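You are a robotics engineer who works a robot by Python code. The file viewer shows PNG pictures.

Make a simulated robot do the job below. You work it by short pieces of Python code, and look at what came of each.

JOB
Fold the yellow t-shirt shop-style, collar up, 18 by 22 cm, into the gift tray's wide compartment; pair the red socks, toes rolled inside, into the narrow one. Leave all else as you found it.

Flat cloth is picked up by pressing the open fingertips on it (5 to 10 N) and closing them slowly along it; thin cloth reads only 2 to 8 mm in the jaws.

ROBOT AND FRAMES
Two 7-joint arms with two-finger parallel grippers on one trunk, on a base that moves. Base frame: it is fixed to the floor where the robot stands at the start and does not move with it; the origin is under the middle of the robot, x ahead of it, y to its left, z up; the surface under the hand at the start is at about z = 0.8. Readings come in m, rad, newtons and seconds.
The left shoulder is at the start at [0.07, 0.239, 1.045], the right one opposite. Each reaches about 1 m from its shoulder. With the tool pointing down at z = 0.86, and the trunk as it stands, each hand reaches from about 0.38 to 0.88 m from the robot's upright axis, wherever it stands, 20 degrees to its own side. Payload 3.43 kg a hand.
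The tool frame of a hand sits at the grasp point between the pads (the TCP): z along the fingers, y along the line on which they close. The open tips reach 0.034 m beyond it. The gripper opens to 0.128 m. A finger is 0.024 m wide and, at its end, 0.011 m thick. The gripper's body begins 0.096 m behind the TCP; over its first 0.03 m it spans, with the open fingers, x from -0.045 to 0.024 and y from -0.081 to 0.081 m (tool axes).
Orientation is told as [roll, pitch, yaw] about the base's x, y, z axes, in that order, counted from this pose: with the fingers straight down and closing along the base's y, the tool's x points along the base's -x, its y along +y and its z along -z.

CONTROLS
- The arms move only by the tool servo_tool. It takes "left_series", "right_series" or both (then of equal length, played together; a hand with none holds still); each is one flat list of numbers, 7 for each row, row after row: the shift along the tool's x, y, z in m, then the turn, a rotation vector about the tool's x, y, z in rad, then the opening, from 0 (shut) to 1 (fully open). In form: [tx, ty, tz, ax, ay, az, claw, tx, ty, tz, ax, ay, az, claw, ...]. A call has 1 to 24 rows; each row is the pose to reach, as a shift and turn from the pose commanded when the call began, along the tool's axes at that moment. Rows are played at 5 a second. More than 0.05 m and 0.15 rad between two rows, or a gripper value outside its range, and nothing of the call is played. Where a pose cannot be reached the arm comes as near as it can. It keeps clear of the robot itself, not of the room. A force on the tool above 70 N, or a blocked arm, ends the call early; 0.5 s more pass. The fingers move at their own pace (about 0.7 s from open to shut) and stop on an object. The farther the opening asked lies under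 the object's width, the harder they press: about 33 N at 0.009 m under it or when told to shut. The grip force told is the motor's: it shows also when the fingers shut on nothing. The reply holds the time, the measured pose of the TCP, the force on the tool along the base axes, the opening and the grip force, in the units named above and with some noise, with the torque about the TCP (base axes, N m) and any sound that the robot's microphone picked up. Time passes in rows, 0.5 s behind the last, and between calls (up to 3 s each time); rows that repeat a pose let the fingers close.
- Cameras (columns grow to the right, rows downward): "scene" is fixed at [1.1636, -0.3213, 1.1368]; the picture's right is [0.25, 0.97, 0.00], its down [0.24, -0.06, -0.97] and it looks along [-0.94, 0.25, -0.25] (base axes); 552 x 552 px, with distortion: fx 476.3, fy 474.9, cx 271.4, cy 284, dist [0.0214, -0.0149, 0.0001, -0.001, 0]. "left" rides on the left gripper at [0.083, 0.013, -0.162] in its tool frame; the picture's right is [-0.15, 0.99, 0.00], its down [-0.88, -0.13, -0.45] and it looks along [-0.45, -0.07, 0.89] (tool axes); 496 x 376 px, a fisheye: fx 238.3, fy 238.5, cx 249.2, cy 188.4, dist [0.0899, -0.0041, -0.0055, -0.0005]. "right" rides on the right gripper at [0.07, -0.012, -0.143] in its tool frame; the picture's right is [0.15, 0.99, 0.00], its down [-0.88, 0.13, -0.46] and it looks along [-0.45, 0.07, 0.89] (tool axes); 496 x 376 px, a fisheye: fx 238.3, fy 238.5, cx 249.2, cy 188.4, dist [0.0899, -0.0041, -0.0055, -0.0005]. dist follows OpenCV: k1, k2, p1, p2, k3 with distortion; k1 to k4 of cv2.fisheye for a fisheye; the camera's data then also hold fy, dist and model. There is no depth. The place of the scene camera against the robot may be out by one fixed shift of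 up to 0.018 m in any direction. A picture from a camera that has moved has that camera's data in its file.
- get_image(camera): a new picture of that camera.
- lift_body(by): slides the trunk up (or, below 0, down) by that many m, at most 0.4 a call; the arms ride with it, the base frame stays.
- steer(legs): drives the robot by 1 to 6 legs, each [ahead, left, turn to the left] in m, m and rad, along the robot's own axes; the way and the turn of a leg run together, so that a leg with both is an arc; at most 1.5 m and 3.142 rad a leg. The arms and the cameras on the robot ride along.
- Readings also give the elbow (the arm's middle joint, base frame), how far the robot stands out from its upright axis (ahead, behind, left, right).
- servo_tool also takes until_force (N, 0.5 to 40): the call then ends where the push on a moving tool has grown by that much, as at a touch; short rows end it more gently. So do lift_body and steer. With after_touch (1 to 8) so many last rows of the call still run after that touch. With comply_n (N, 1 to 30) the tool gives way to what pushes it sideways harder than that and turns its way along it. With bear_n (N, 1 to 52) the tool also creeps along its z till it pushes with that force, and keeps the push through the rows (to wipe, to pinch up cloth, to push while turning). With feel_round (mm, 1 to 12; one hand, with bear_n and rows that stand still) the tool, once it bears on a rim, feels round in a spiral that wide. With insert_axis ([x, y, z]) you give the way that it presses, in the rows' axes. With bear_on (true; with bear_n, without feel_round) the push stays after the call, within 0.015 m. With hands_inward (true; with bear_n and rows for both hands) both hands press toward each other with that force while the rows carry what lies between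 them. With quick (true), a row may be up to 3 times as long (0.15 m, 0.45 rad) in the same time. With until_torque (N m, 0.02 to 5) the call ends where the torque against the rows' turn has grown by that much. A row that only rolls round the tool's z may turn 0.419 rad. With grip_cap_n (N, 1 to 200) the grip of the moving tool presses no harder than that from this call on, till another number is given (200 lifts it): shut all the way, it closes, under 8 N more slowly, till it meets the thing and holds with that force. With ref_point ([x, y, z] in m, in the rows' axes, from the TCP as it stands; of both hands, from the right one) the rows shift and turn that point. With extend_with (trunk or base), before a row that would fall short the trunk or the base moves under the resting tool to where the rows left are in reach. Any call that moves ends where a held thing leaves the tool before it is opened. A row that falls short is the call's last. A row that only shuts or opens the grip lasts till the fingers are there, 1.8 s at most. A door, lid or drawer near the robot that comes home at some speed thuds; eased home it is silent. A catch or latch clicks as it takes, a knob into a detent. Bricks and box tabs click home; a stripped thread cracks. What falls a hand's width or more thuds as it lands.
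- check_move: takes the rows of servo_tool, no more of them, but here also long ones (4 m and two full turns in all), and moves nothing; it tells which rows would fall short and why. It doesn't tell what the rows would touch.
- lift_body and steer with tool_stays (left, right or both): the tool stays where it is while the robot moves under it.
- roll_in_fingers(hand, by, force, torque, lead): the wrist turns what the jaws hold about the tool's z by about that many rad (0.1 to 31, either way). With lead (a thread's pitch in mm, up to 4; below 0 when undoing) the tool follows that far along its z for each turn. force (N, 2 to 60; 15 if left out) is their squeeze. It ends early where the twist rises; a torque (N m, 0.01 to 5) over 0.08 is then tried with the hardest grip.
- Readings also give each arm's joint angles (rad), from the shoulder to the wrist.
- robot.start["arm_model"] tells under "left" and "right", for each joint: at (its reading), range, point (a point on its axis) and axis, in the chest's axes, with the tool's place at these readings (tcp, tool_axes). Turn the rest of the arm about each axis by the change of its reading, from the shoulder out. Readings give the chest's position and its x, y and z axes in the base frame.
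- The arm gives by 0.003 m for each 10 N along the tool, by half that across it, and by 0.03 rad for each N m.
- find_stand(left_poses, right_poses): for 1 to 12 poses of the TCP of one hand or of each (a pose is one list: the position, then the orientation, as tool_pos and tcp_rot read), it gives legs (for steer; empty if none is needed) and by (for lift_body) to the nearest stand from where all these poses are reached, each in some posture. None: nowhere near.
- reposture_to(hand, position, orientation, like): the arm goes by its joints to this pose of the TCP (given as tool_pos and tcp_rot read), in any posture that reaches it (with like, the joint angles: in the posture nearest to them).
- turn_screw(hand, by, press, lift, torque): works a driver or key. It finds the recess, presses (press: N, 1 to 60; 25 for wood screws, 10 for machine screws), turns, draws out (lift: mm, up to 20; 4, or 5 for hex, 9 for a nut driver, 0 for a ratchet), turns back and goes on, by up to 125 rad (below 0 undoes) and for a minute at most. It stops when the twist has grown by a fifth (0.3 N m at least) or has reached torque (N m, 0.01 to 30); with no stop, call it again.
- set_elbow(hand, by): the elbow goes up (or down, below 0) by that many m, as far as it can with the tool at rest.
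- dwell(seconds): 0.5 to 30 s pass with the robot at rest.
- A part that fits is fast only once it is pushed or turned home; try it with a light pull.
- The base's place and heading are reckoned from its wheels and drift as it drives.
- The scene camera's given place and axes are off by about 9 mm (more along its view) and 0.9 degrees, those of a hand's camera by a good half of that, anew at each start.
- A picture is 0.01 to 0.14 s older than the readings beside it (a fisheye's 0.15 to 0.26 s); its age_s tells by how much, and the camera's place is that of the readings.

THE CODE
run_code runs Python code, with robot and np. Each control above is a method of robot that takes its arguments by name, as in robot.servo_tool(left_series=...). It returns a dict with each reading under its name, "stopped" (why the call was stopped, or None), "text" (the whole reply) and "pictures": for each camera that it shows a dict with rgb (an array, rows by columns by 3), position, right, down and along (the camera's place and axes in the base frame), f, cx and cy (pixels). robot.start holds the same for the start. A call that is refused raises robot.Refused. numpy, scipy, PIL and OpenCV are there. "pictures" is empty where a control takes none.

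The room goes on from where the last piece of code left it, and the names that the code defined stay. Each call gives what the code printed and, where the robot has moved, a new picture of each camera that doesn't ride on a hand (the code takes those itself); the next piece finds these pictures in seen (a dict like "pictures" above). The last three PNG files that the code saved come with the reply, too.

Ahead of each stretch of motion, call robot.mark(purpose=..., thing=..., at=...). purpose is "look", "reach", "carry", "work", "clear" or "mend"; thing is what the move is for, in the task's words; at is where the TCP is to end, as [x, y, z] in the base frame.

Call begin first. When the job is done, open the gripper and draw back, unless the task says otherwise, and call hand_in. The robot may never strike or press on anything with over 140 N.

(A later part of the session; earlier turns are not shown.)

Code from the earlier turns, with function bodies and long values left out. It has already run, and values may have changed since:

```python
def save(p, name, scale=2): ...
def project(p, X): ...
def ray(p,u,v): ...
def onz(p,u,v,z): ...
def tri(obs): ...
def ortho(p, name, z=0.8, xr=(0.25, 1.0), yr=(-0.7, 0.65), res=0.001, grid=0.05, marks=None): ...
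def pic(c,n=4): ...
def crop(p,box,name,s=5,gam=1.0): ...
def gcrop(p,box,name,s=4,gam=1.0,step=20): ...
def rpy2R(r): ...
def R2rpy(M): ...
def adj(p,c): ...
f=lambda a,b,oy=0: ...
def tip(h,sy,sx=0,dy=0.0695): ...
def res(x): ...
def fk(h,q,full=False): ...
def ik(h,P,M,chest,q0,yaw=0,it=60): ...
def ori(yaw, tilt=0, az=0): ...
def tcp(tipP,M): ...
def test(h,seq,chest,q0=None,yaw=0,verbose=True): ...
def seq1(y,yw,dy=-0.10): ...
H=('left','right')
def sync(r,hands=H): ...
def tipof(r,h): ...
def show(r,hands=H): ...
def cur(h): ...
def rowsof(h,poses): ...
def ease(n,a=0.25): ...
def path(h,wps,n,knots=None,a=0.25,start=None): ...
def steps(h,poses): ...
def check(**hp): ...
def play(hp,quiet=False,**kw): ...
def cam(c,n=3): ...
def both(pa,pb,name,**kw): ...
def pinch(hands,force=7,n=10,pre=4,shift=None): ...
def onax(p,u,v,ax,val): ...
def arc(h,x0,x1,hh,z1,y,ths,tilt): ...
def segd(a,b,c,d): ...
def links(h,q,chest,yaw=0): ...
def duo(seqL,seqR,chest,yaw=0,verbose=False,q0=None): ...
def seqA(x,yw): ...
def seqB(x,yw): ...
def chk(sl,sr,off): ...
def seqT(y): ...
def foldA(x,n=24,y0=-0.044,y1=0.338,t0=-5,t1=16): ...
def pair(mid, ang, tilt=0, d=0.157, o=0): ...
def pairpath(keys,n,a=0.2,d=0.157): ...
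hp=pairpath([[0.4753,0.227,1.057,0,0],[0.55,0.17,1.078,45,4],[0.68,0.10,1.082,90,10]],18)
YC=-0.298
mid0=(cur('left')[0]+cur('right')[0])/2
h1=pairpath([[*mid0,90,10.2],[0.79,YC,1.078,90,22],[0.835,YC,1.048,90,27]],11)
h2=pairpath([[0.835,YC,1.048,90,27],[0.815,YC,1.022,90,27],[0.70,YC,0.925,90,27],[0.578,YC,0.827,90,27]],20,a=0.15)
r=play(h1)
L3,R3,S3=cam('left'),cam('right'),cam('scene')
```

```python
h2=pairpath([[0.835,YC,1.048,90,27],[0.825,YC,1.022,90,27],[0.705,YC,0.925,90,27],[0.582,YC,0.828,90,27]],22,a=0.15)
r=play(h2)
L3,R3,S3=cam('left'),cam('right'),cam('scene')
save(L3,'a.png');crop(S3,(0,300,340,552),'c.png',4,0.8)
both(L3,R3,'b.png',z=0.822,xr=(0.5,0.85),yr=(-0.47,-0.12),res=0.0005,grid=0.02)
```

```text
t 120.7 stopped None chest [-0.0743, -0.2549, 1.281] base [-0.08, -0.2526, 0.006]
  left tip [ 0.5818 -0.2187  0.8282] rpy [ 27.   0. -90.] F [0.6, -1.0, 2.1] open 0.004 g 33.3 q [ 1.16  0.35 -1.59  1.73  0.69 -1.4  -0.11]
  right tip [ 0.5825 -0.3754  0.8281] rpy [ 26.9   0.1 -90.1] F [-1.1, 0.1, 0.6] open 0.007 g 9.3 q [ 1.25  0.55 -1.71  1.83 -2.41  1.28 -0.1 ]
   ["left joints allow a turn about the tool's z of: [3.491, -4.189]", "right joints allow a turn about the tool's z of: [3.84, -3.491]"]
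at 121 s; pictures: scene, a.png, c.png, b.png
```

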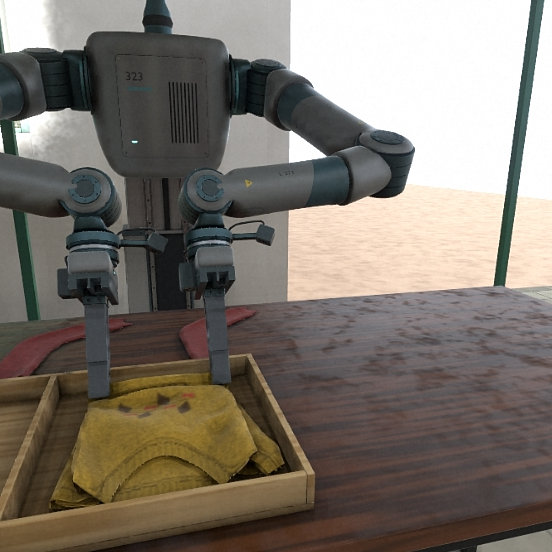

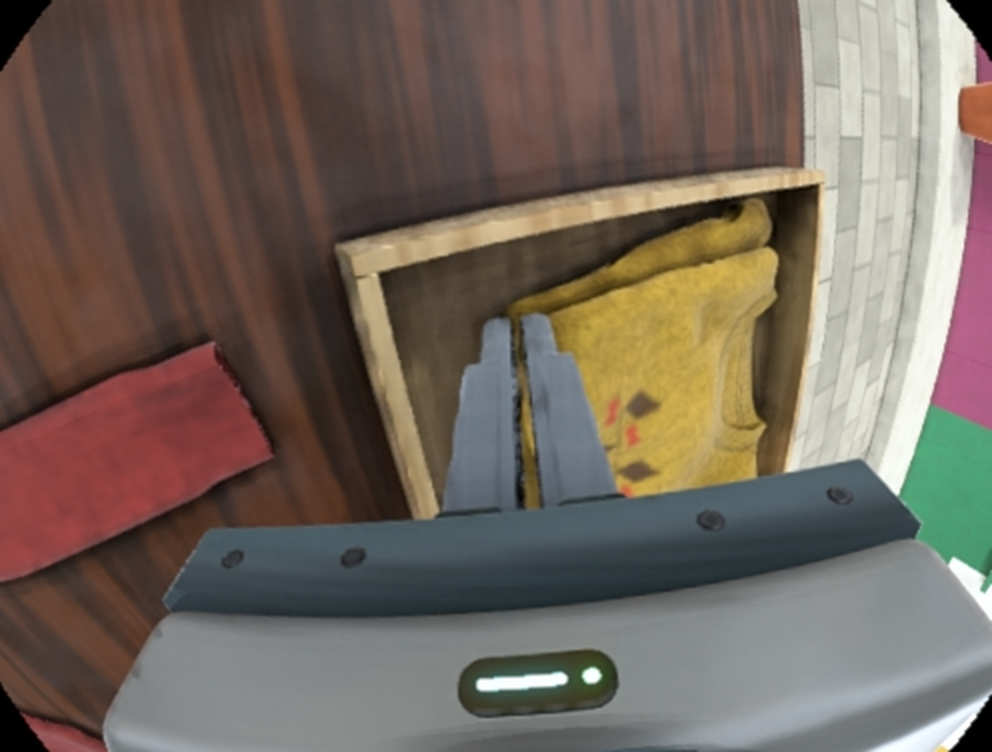

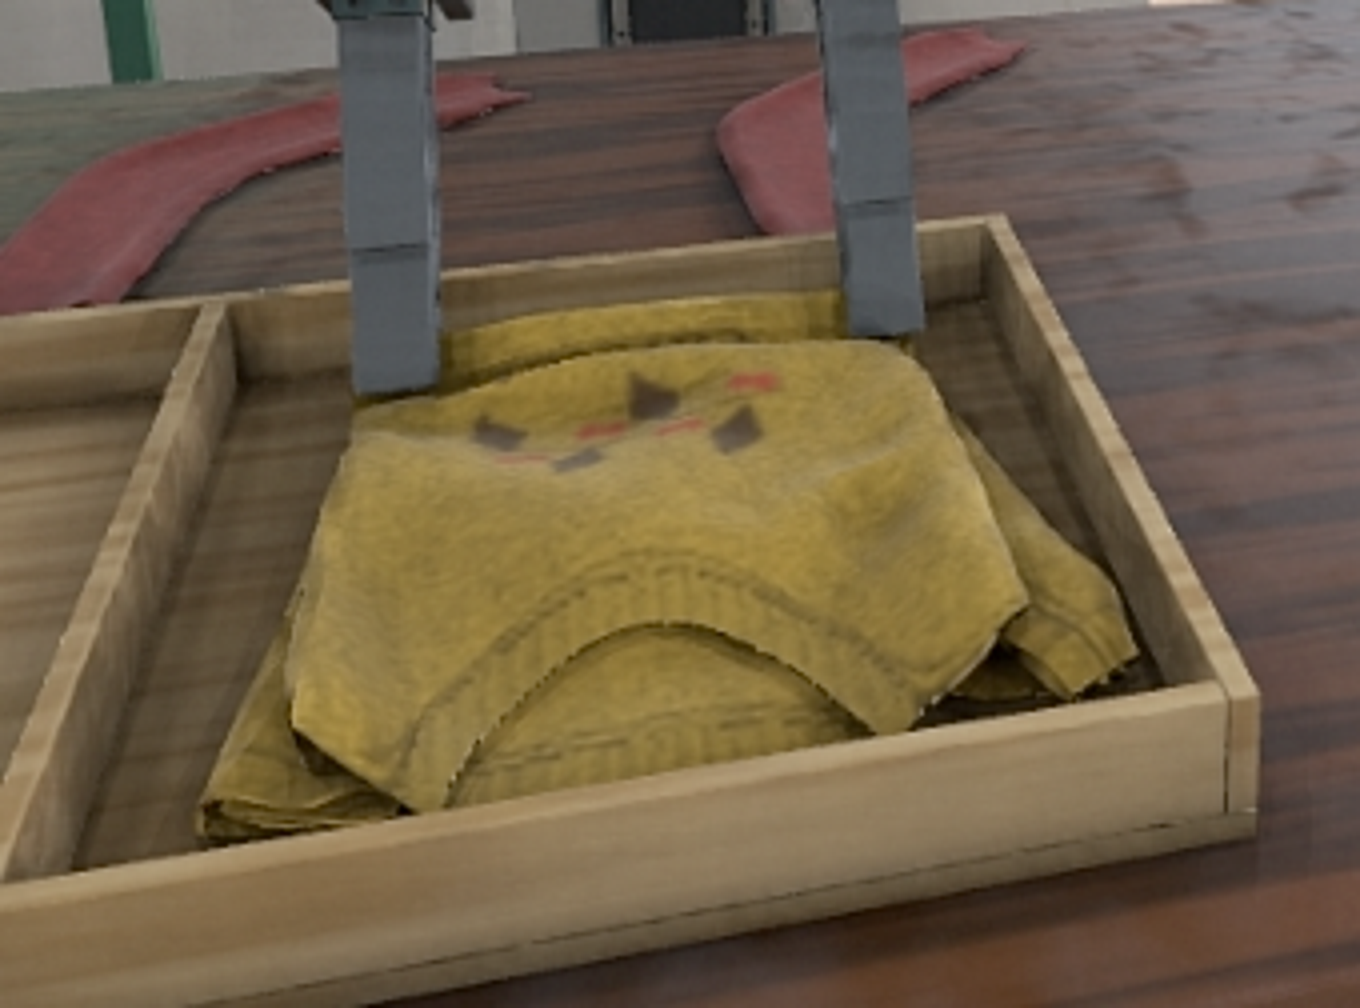

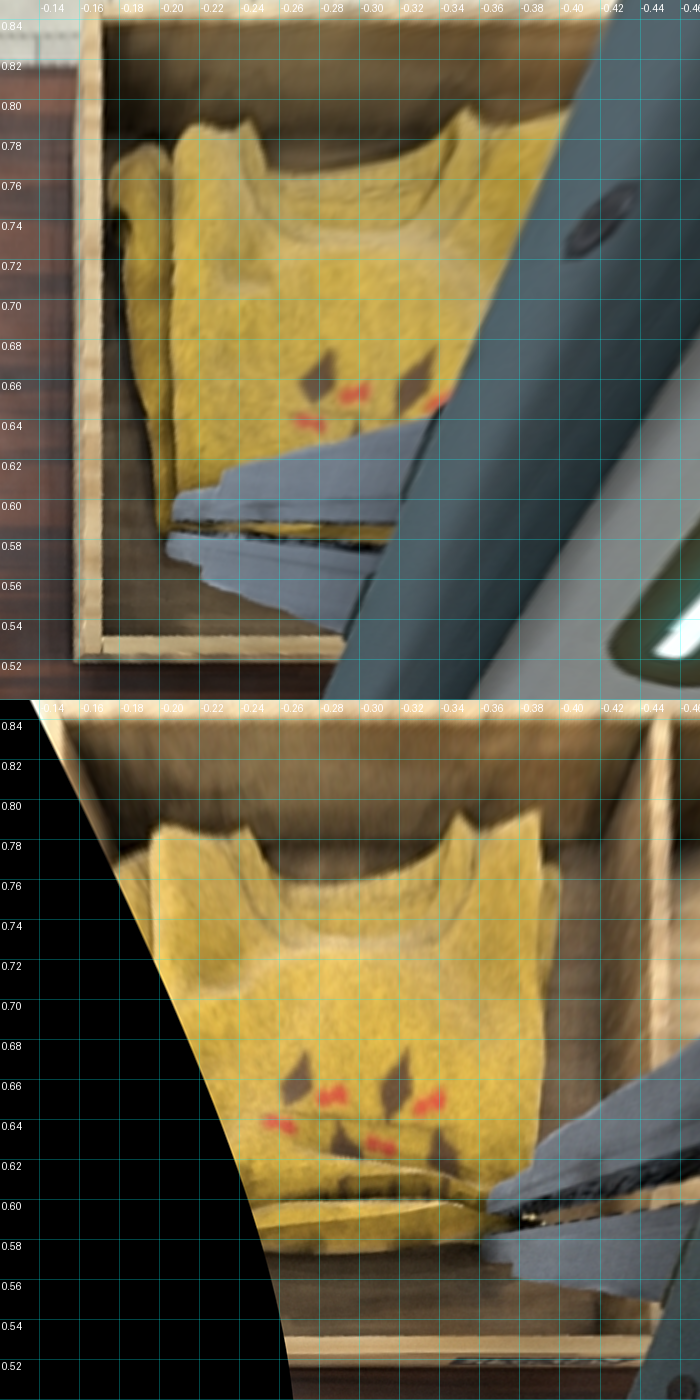

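```python
robot.mark(purpose='clear',thing='yellow t-shirt',at=[0.56,-0.22,0.90])
hp={}
for h in H:
    T,M,o=cur(h)
    hp[h]=[(T+[0,0,0.001],M,0.016),(T+[-0.002,0,0.003],M,0.026),(T+[-0.007,0,0.004],ori(-90,25),0.026),(T+[-0.013,0,0.006],ori(-90,23),0.026),(T+[-0.017,0,0.016],ori(-90,21),0.026),(T+[-0.018,0,0.034],ori(-90,19),0.026),(T+[-0.012,0,0.055],ori(-90,17),0.026)]
r=play(hp,quiet=True)
robot.mark(purpose='mend',thing='yellow t-shirt',at=[0.70,-0.19,0.945])
pl=path('left',[([0.62,-0.20,0.915],ori(-90,12),0.026),([0.70,-0.19,0.915],ori(-90,5),0.026)],8)
pr=path('right',[([0.62,-0.395,0.915],ori(-90,12),0.026),([0.70,-0.41,0.915],ori(-90,5),0.026)],8)
check(left=pl,right=pr)
r=play(dict(left=pl,right=pr))
L4,R4,S4=cam('left',5),cam('right',5),cam('scene',5)
save(L4,'a.png');crop(S4,(0,300,340,552),'c.png',4,0.8);save(R4,'b.png')
```

```text
left steps (0.0231, 0.033)
right steps (0.0231, 0.033)
every row is in reach
t 125.5 stopped None chest [-0.0731, -0.2549, 1.2814] base [-0.08, -0.2526, 0.006]
  left tip [ 0.7001 -0.1891  0.9146] rpy [  5.1   0.  -90.2] F [-0.4, -0.6, 0.5] open 0.026 g 0.0 q [ 1.36  0.16 -1.41  0.96  1.27 -1.49 -0.79]
  right tip [ 0.7004 -0.4094  0.9149] rpy [  5.1  -0.1 -89.9] F [-0.2, -0.5, 0.1] open 0.026 g 0.0 q [ 1.44  0.35 -1.58  1.08 -1.72  1.4  -0.83]
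   ["left joints allow a turn about the tool's z of: [2.094, -4.363]", "right joints allow a turn about the tool's z of: [3.84, -2.094]"]
at 126 s; pictures: scene, a.png, c.png, b.png
```

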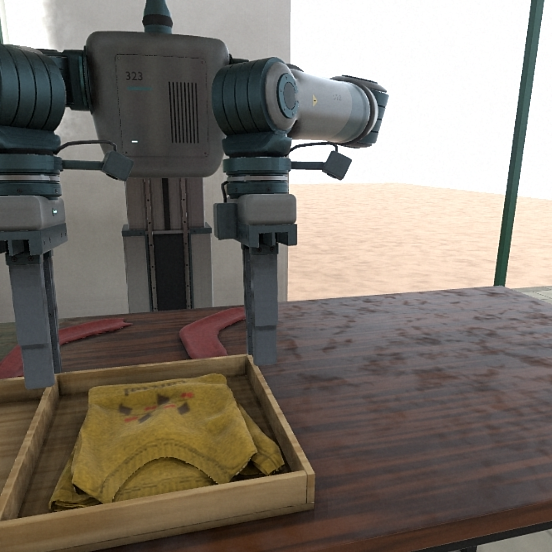

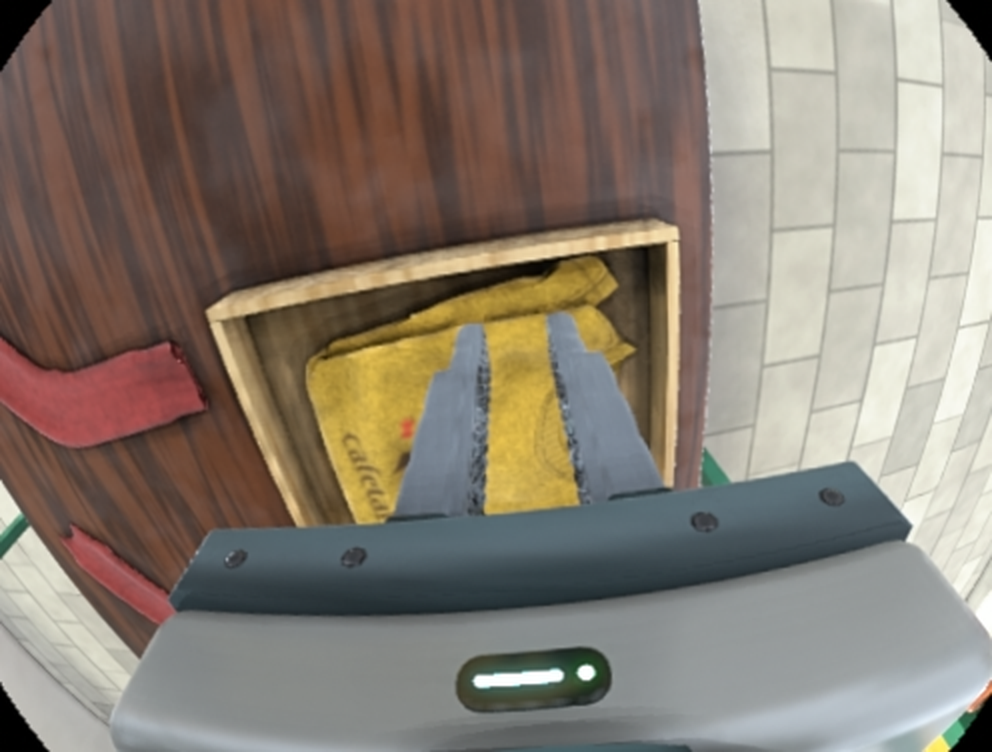

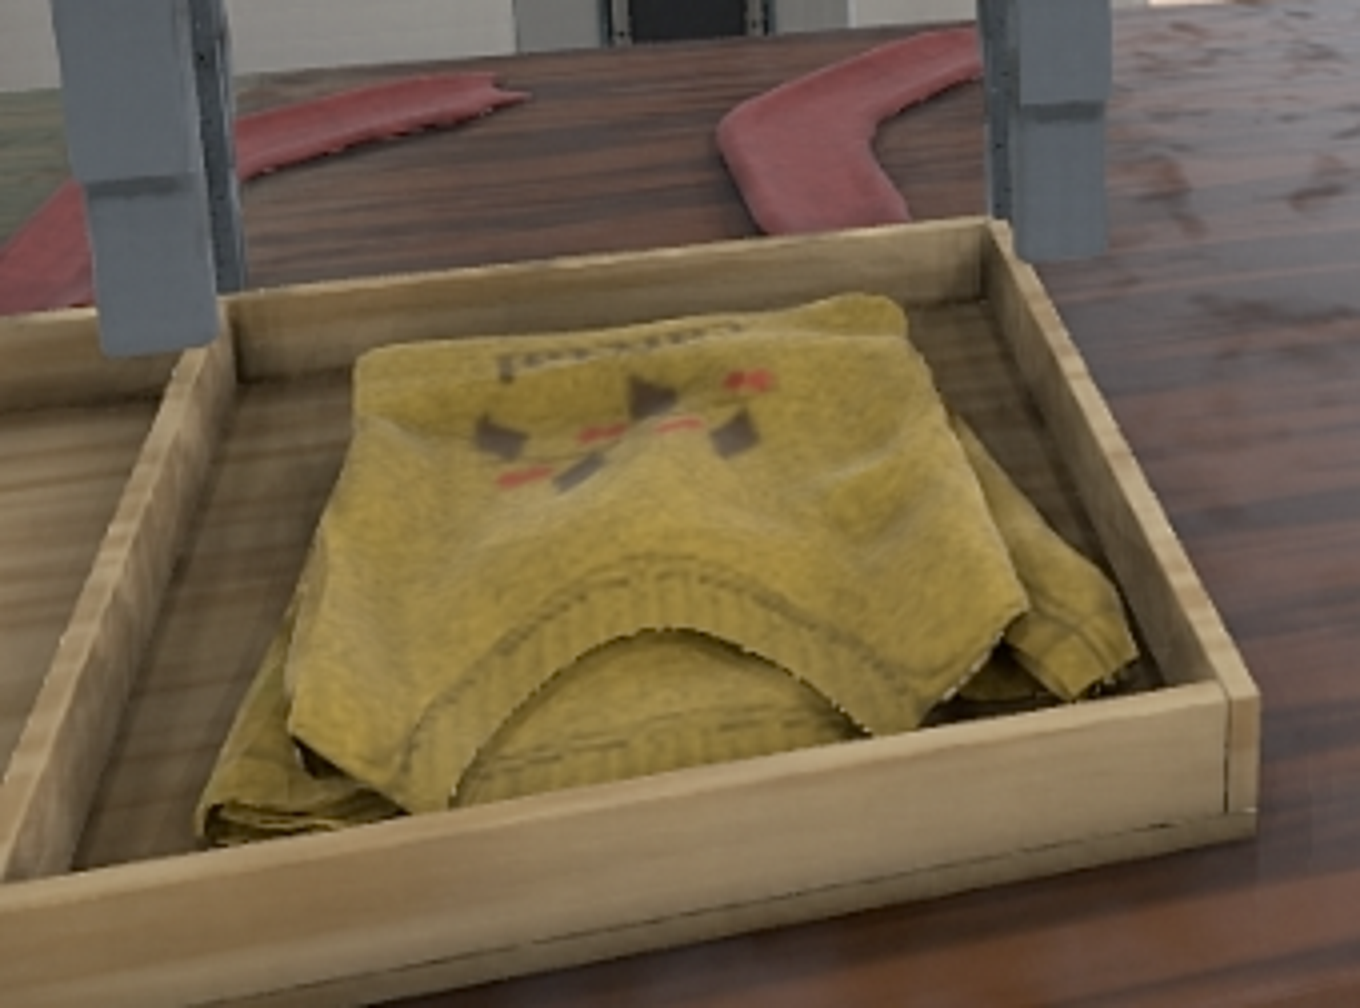

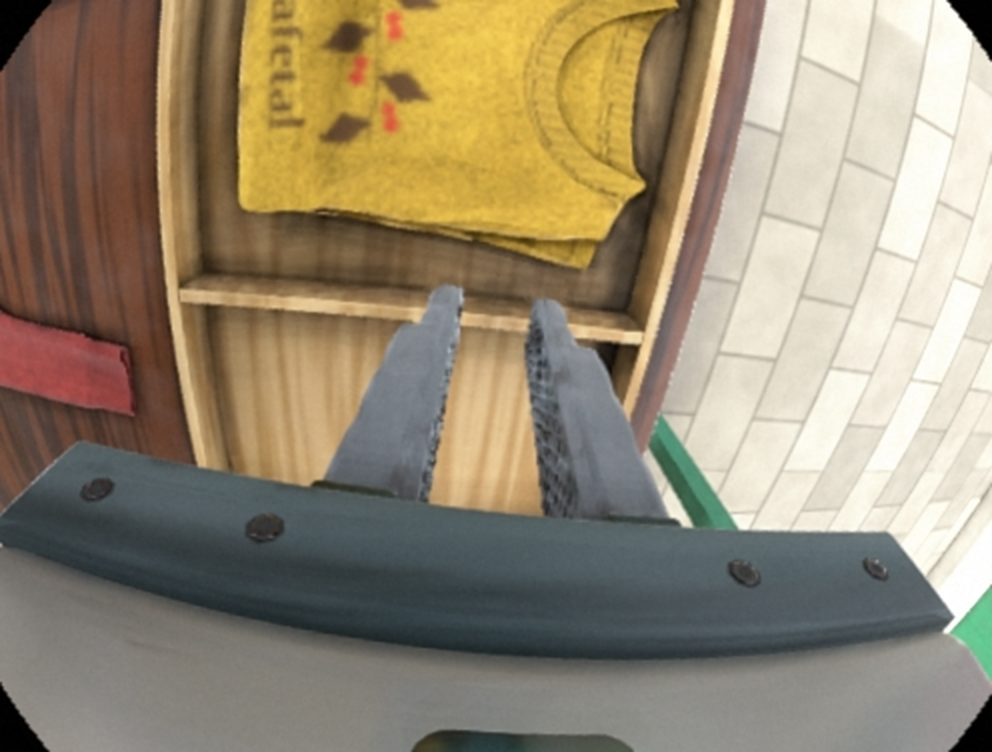

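```python
# the scene camera is fixed to the room: shift it into the drifted odometry frame by the tray's corners
def sh(p,d):
    q=dict(p); q['position']=p['position']+np.array(d); return q
print('tray L',[onz(L4,u/2,v/2,0.8387) for u,v in [(216,321),(667,241)]],'R',[onz(R4,u/2,v/2,0.8387) for u,v in [(184,290),(641,333)]])
print('tray S',[onz(S4,u/4,300+v/4,0.8387) for u,v in [(985,224),(1216,683),(226,300)]])
S4s=sh(S4,[0.007,0.008,0])
for nm,o in [('Lhem a',[(L4,617/2,285/2),(S4s,1075/4,300+697/4)]),('Lhem b',[(L4,597/2,258/2),(S4s,1137/4,300+655/4)]),('Lshoulder',[(L4,592/2,307/2),(S4s,1028/4,300+603/4)]),('Rhem',[(R4,584/2,268/2),(S4s,200/4,300+810/4)]),('Rshoulder',[(R4,604/2,237/2),(S4s,293/4,300+730/4)]),('Rcollar',[(R4,645/2,185/2),(S4s,428/4,300+822/4)]),('Rfold',[(R4,243/2,208/2),(S4s,360/4,300+352/4)]),('Lfold',[(L4,310/2,362/2),(S4s,890/4,300+298/4)])]: print(nm,tri(o))
both(L4,R4,'b.png',z=0.82,xr=(0.5,0.85),yr=(-0.47,-0.12),res=0.0005,grid=0.02)
crop(L4,(190,100,345,190),'a.png',8,0.8); crop(cam('scene',10),(200,400,320,500),'c.png',9,0.6)
```

```text
tray L [array([ 0.5266, -0.1664,  0.8387]), array([ 0.8057, -0.1661,  0.8387])] R [array([ 0.5343, -0.431 ,  0.8387]), array([ 0.8016, -0.431 ,  0.8387])]
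tray S [array([ 0.5215, -0.1772,  0.8387]), array([ 0.7956, -0.178 ,  0.8387]), array([ 0.5177, -0.4395,  0.8387])]
Lhem a (array([ 0.7775, -0.1965,  0.8209]), [array([-0.3,  1.4]), array([1.7, 0.4])])
Lhem b (array([ 0.7655, -0.1769,  0.8211]), [array([-0.3,  1.4]), array([1.6, 0.3])])
Lshoulder (array([ 0.7564, -0.2037,  0.8349]), [array([-0.3,  1.4]), array([1.6, 0.5])])
Rhem (array([ 0.7634, -0.4016,  0.8207]), [array([-0.1,  0.4]), array([0.5, 0. ])])
Rshoulder (array([ 0.765 , -0.3793,  0.839 ]), [array([-0.1,  0.9]), array([ 1. , -0.1])])
Rcollar (array([ 0.7872, -0.3488,  0.8258]), [array([-0.2,  1.6]), array([ 2. , -0.4])])
Rfold (array([ 0.5719, -0.3841,  0.8368]), [array([-0. ,  0.4]), array([0.3, 0. ])])
Lfold (array([ 0.5753, -0.2096,  0.8341]), [array([-0.5,  2.5]), array([2. , 1.1])])
at 126 s; pictures: b.png, a.png, c.png
```

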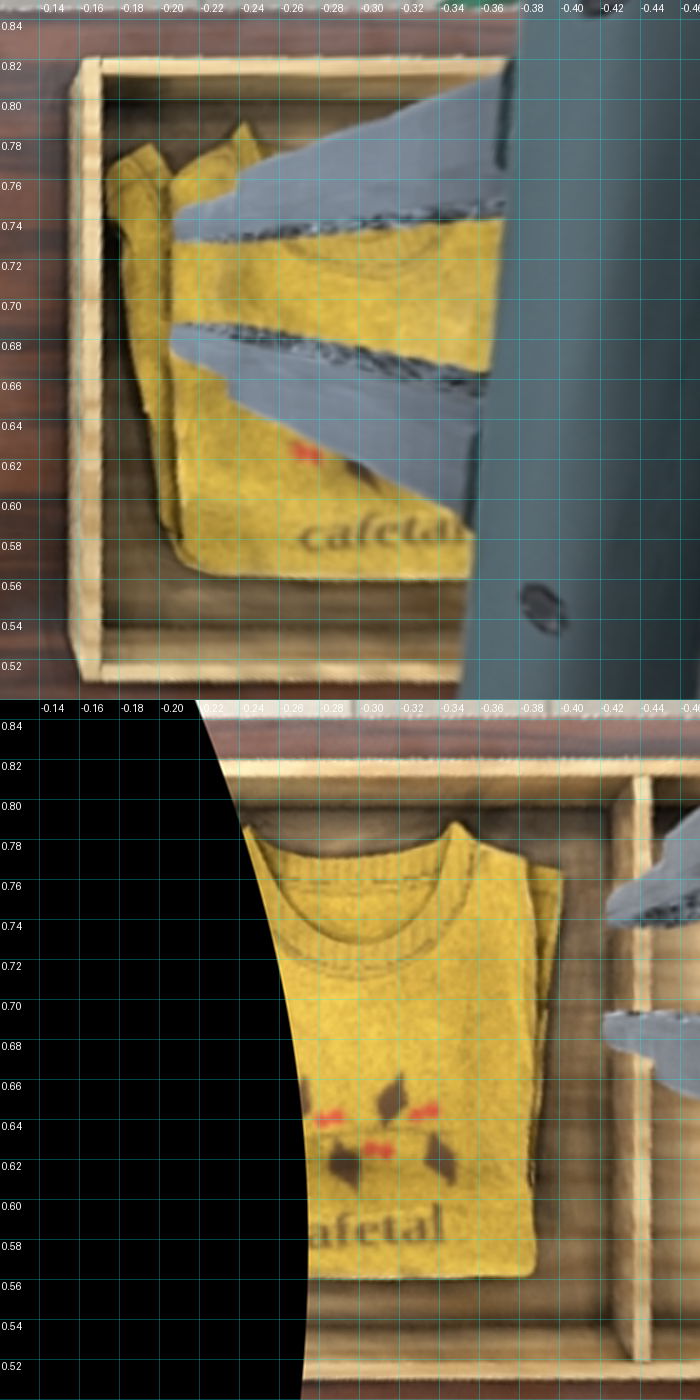

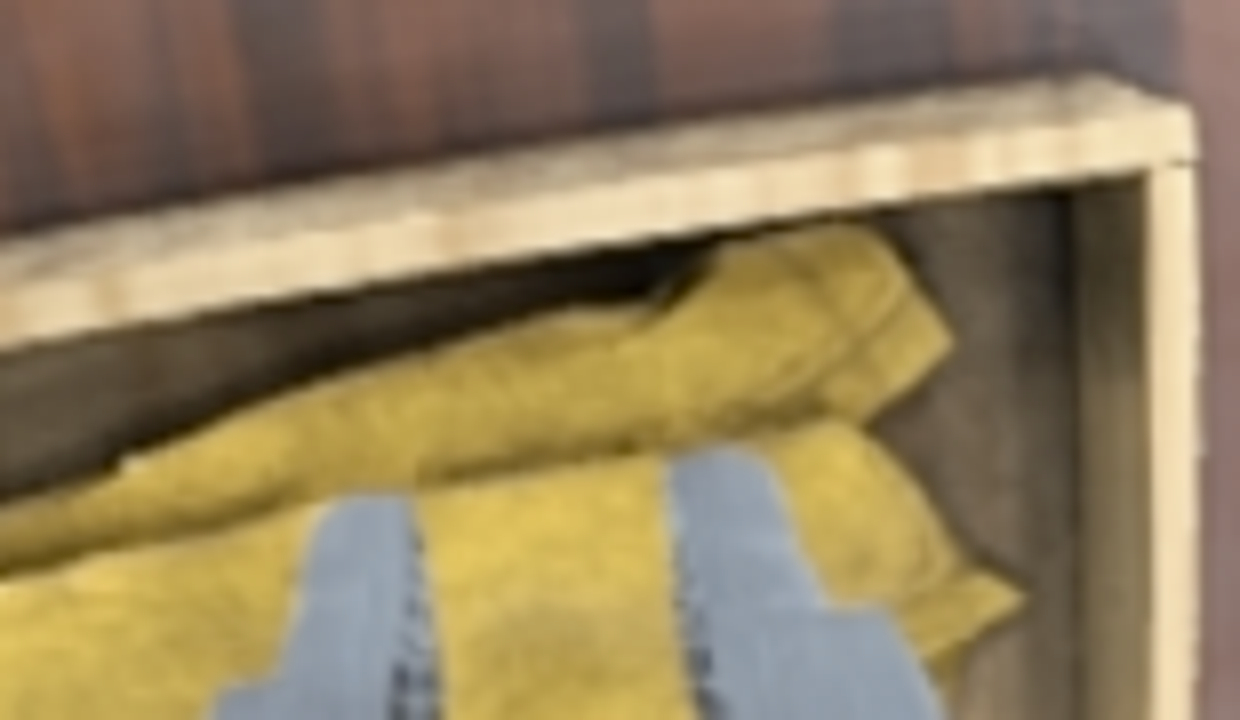

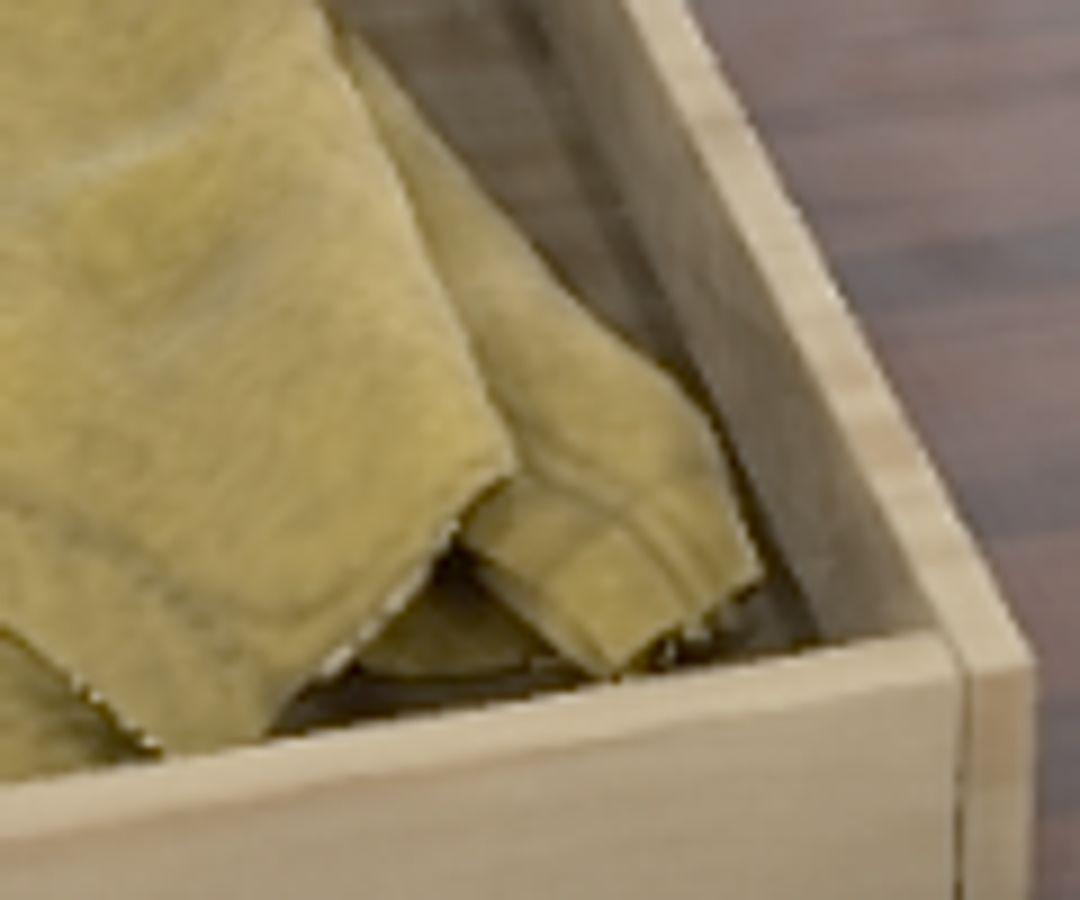

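```python
OL=0.06
yl=-0.1685+OL/2   # inner finger's pad 2.5 mm from the wall
pl=path('left',[([0.712,-0.155,0.895],ori(-40,8),0.05),([0.715,yl,0.856],ori(0,10),OL)],14)
pr=path('right',[([0.70,-0.412,0.885],ori(-90,8),0.016),([0.703,-0.413,0.856],ori(-90,10),0.012)],14)
check(left=pl,right=pr)
robot.mark(purpose='mend',thing='yellow t-shirt',at=[0.74,-0.165,0.845])
r=play(dict(left=pl,right=pr))
L4,R4,S4=cam('left',4),cam('right',4),cam('scene',4)
save(L4,'a.png');crop(S4,(0,300,340,552),'c.png',4,0.8)
both(L4,R4,'b.png',z=0.8387,xr=(0.5,0.85),yr=(-0.47,-0.12),res=0.0005,grid=0.02)
```

```text
left steps (0.0089, 0.137)
right steps (0.0052, 0.009)
every row is in reach
t 129.1 stopped None chest [-0.073, -0.2547, 1.2812] base [-0.08, -0.2526, 0.006]
  left tip [ 0.7155 -0.1375  0.8556] rpy [ 0.2 -9.8  0.1] F [1.8, -2.0, 1.5] open 0.0591 g 0.0 q [ 1.23  0.24 -1.3   1.01  1.08 -1.41  0.73]
  right tip [ 0.7043 -0.4122  0.8556] rpy [ 10.1  -0.1 -89.9] F [-1.1, 0.1, -0.2] open 0.0118 g 0.1 q [ 1.36  0.38 -1.61  1.13 -1.84  1.25 -0.76]
   ["left joints allow a turn about the tool's z of: [3.665, -2.967]", "right joints allow a turn about the tool's z of: [3.84, -2.094]"]
at 129 s; pictures: scene, a.png, c.png, b.png
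```

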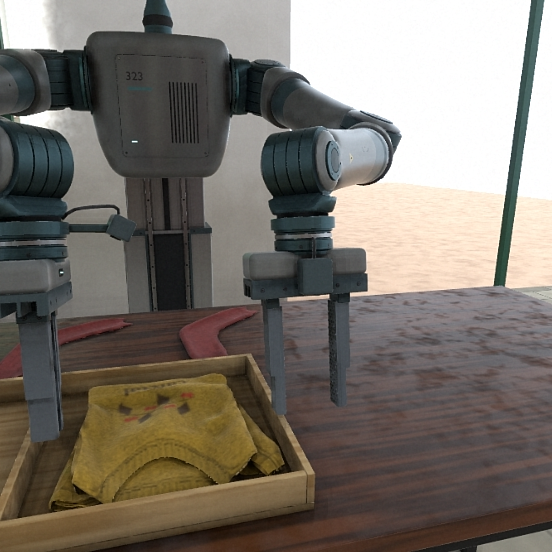

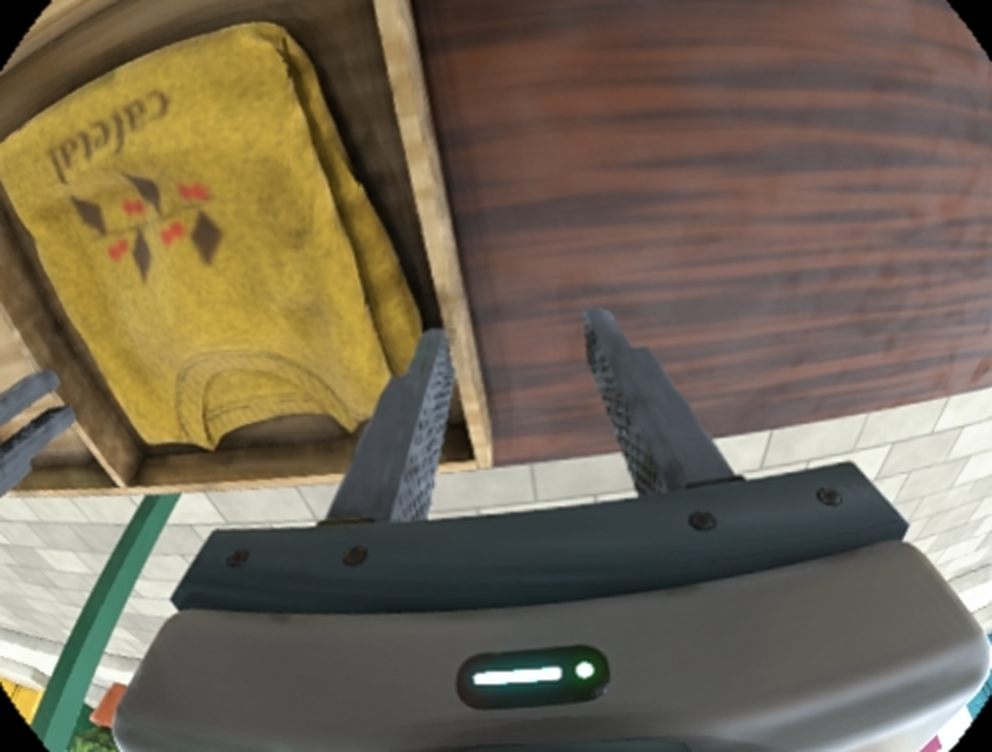

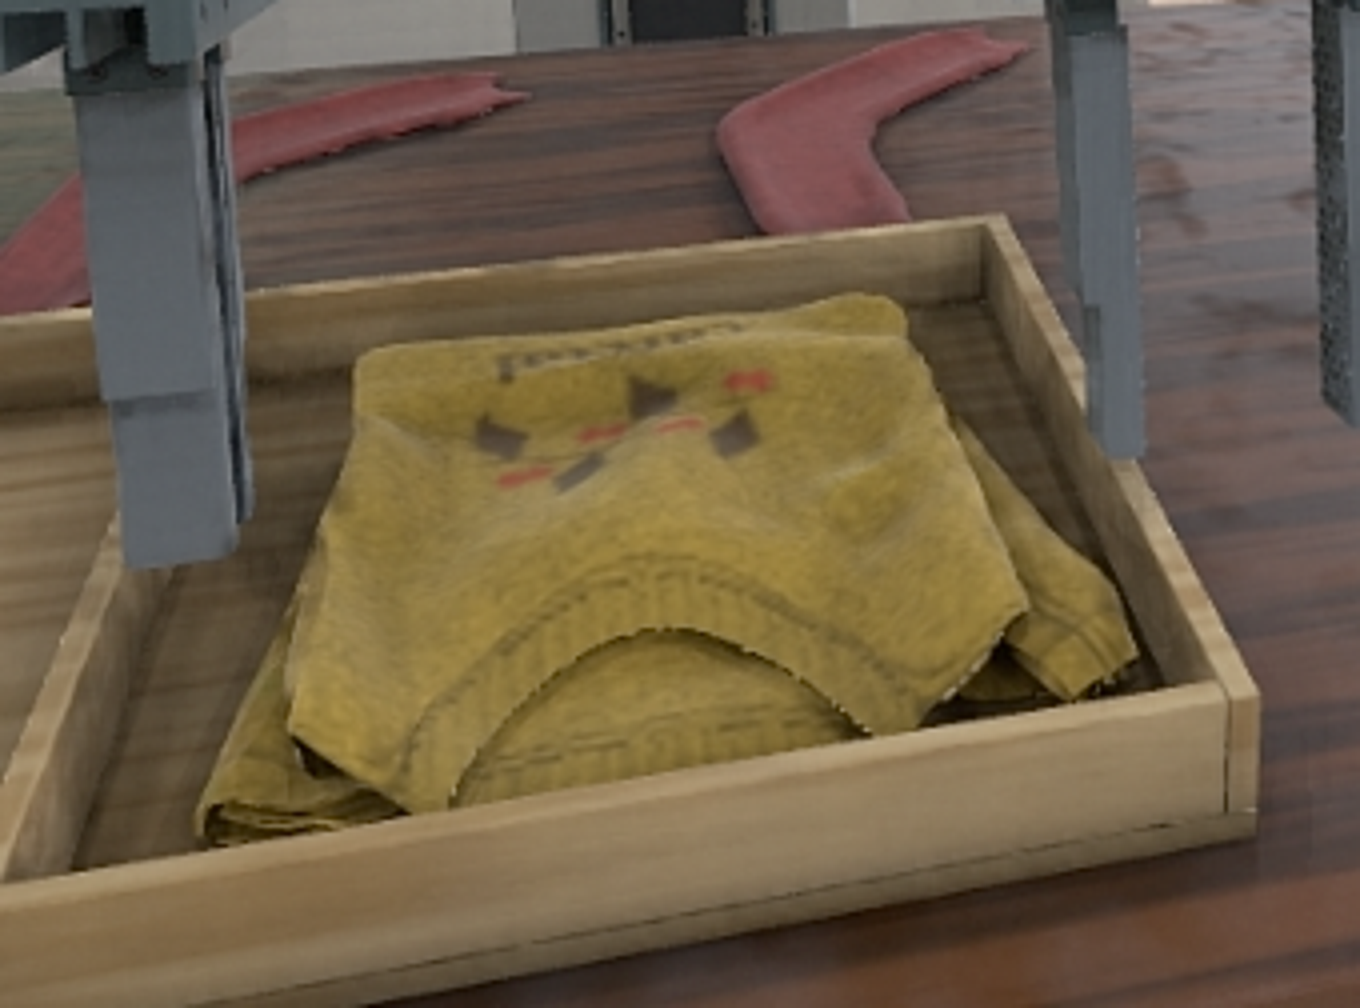

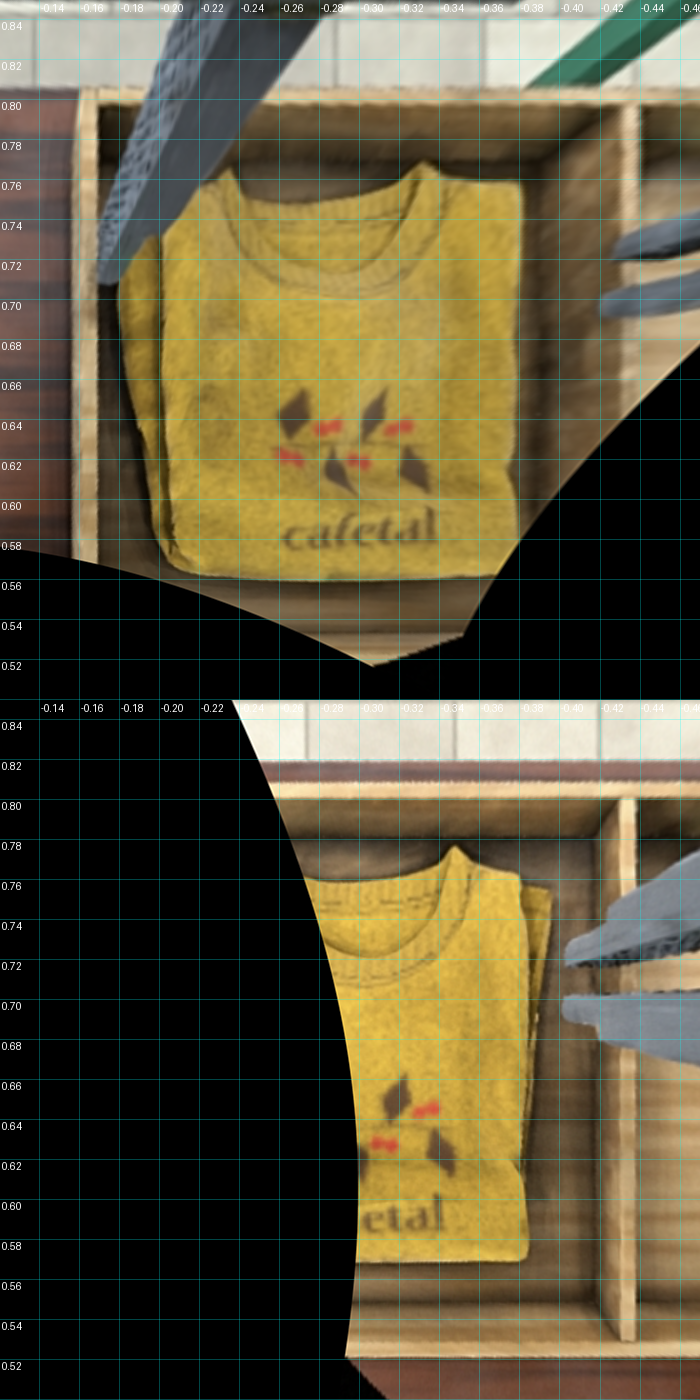

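```python
ML,MR=ori(0,10),ori(-90,10)
pl=path('left',[([0.715,-0.1445,0.845],ML,OL),([0.715,-0.1445,0.803],ML,OL)],11,a=0)
pr=path('right',[([0.704,-0.414,0.845],MR,0.012),([0.704,-0.414,0.804],MR,0.012)],11,a=0)
r=play(dict(left=pl,right=pr),until_force=3.5)
L4,R4,S4=cam('left',3),cam('right',3),cam('scene',3)
save(L4,'a.png');crop(S4,(0,300,340,552),'c.png',4,0.8)
```

```text
t 132.0 stopped stopped in row 11 (left hand): the force on the tool changed by as much as was asked; the commanded pose now lies on the row's line, as far along as the tool got chest [-0.0731, -0.2548, 1.2811] base [-0.08, -0.2526, 0.006]
  left tip [ 0.715  -0.1437  0.8109] rpy [ 0.1 -9.8  0.1] F [0.8, 0.0, 1.2] open 0.0591 g 0.0 q [ 1.18  0.2  -1.31  0.92  1.04 -1.34  0.7 ]
  right tip [ 0.7053 -0.4136  0.8106] rpy [ 10.1  -0.1 -89.9] F [-0.1, -0.2, 0.5] open 0.0118 g 0.1 q [ 1.3   0.35 -1.62  1.05 -1.86  1.19 -0.8 ]
   ["left joints allow a turn about the tool's z of: [3.665, -2.443]", "right joints allow a turn about the tool's z of: [4.189, -2.094]", "stopped in row 11 (left hand): the force on the tool changed by as much as was asked; the commanded pose now lies on the row's line, as far along as the tool got"]
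at 132 s; pictures: scene, a.png, c.png
```

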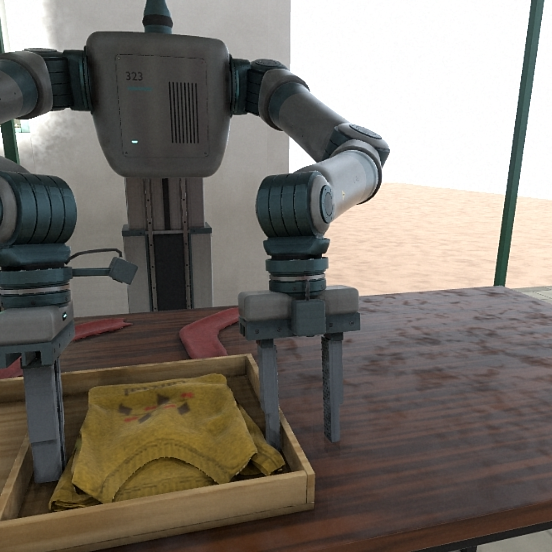

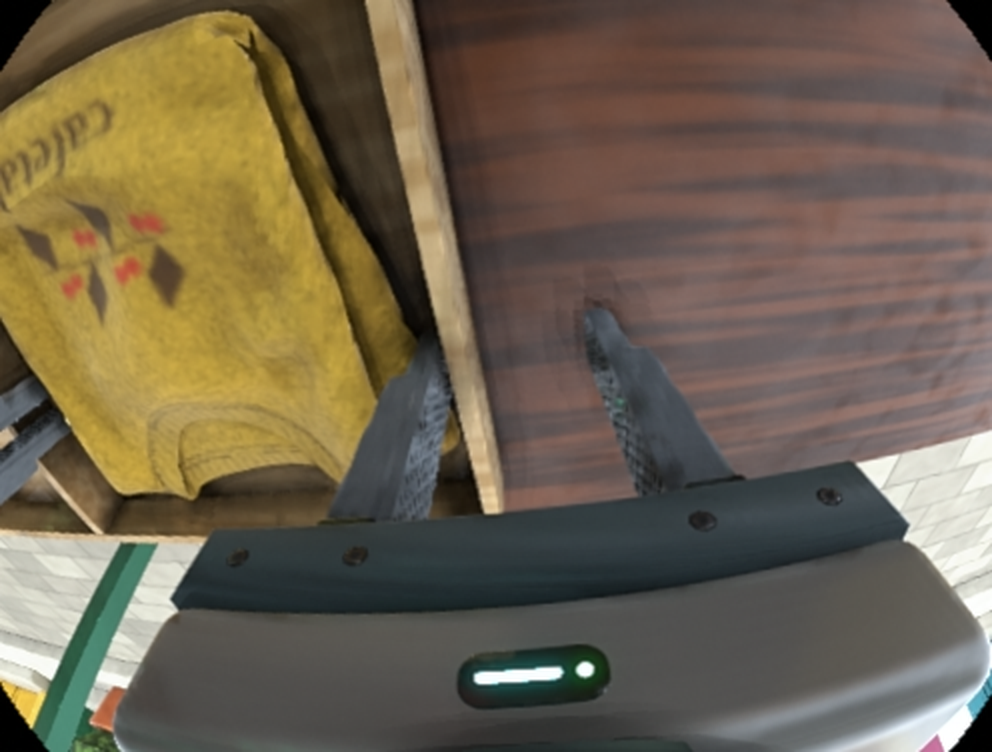

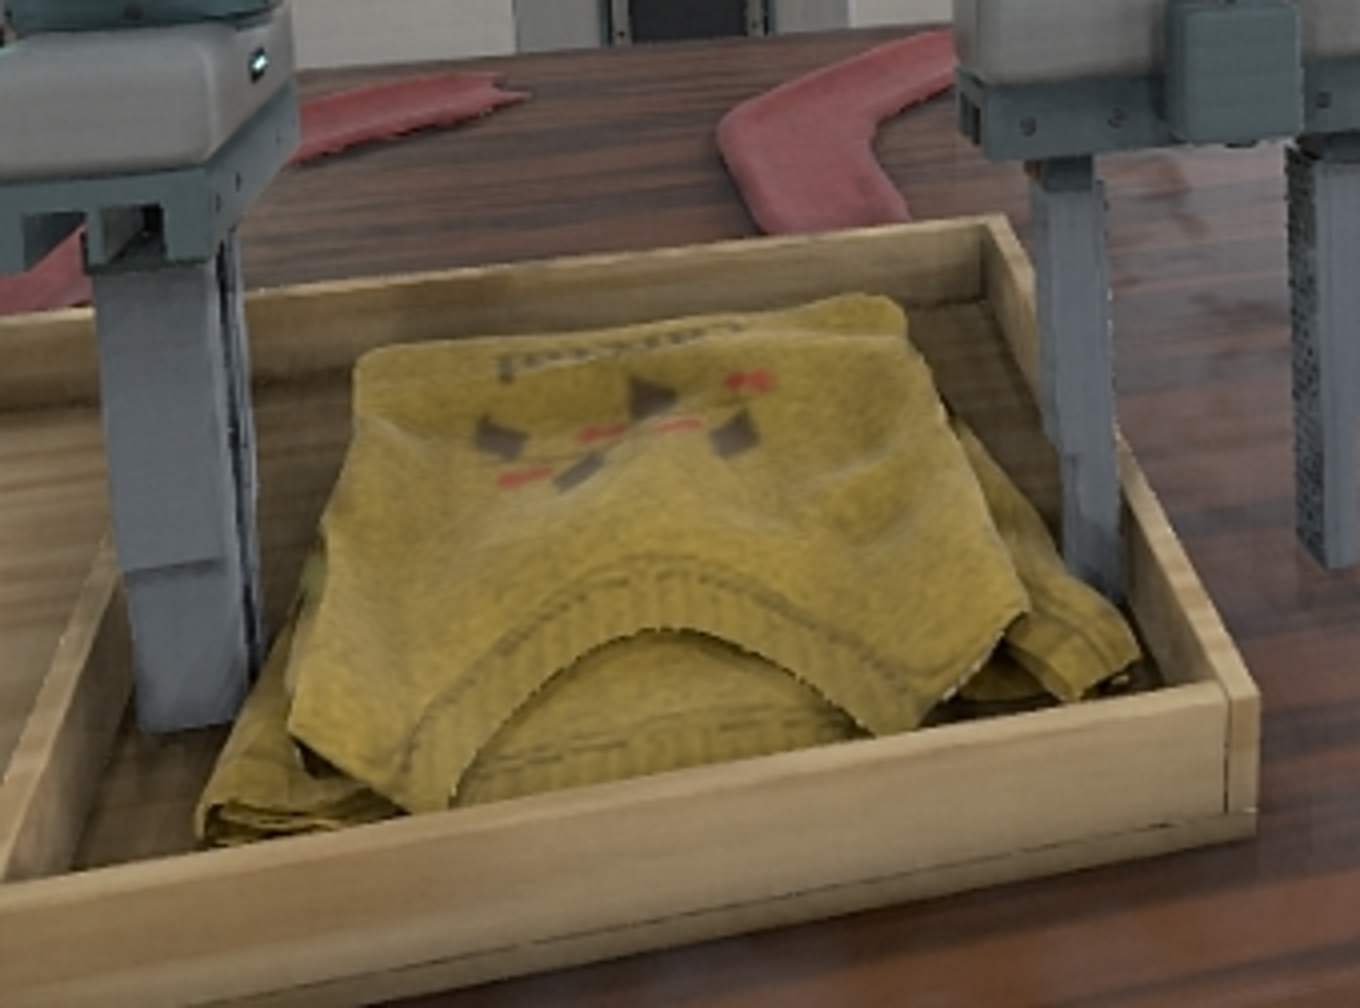

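```python
pl=path('left',[([0.718,-0.156,0.812],ML,OL),([0.735,-0.169,0.812],ML,OL)],9)
pr=path('right',[([0.725,-0.413,0.812],MR,0.012),([0.742,-0.408,0.812],MR,0.012),([0.745,-0.392,0.812],MR,0.012)],9,knots=[0,0.3,0.55,1])
check(left=pl,right=pr)
r=play(dict(left=pl,right=pr),until_force=8)
L4,R4,S4=cam('left',3),cam('right',3),cam('scene',3)
save(L4,'a.png');crop(S4,(0,300,340,552),'c.png',4,0.8);save(R4,'b.png')
```

```text
left steps (0.005, 0.002)
right steps (0.0112, 0.001)
every row is in reach
t 135.8 stopped None chest [-0.0729, -0.2546, 1.2812] base [-0.08, -0.2526, 0.006]
  left tip [ 0.7344 -0.1687  0.8123] rpy [  0.1 -10.2   0.1] F [-0.1, -0.1, -0.1] open 0.0591 g 0.1 q [ 1.2   0.1  -1.3   0.75  1.04 -1.31  0.64]
  right tip [ 0.7446 -0.3917  0.8125] rpy [ 10.1  -0.2 -89.9] F [0.2, -1.1, -0.4] open 0.0118 g 0.1 q [ 1.3   0.2  -1.6   0.76 -1.81  1.18 -0.95]
   ["left joints allow a turn about the tool's z of: [3.665, -2.443]", "right joints allow a turn about the tool's z of: [4.014, -1.92]"]
at 136 s; pictures: scene, a.png, c.png, b.png
```

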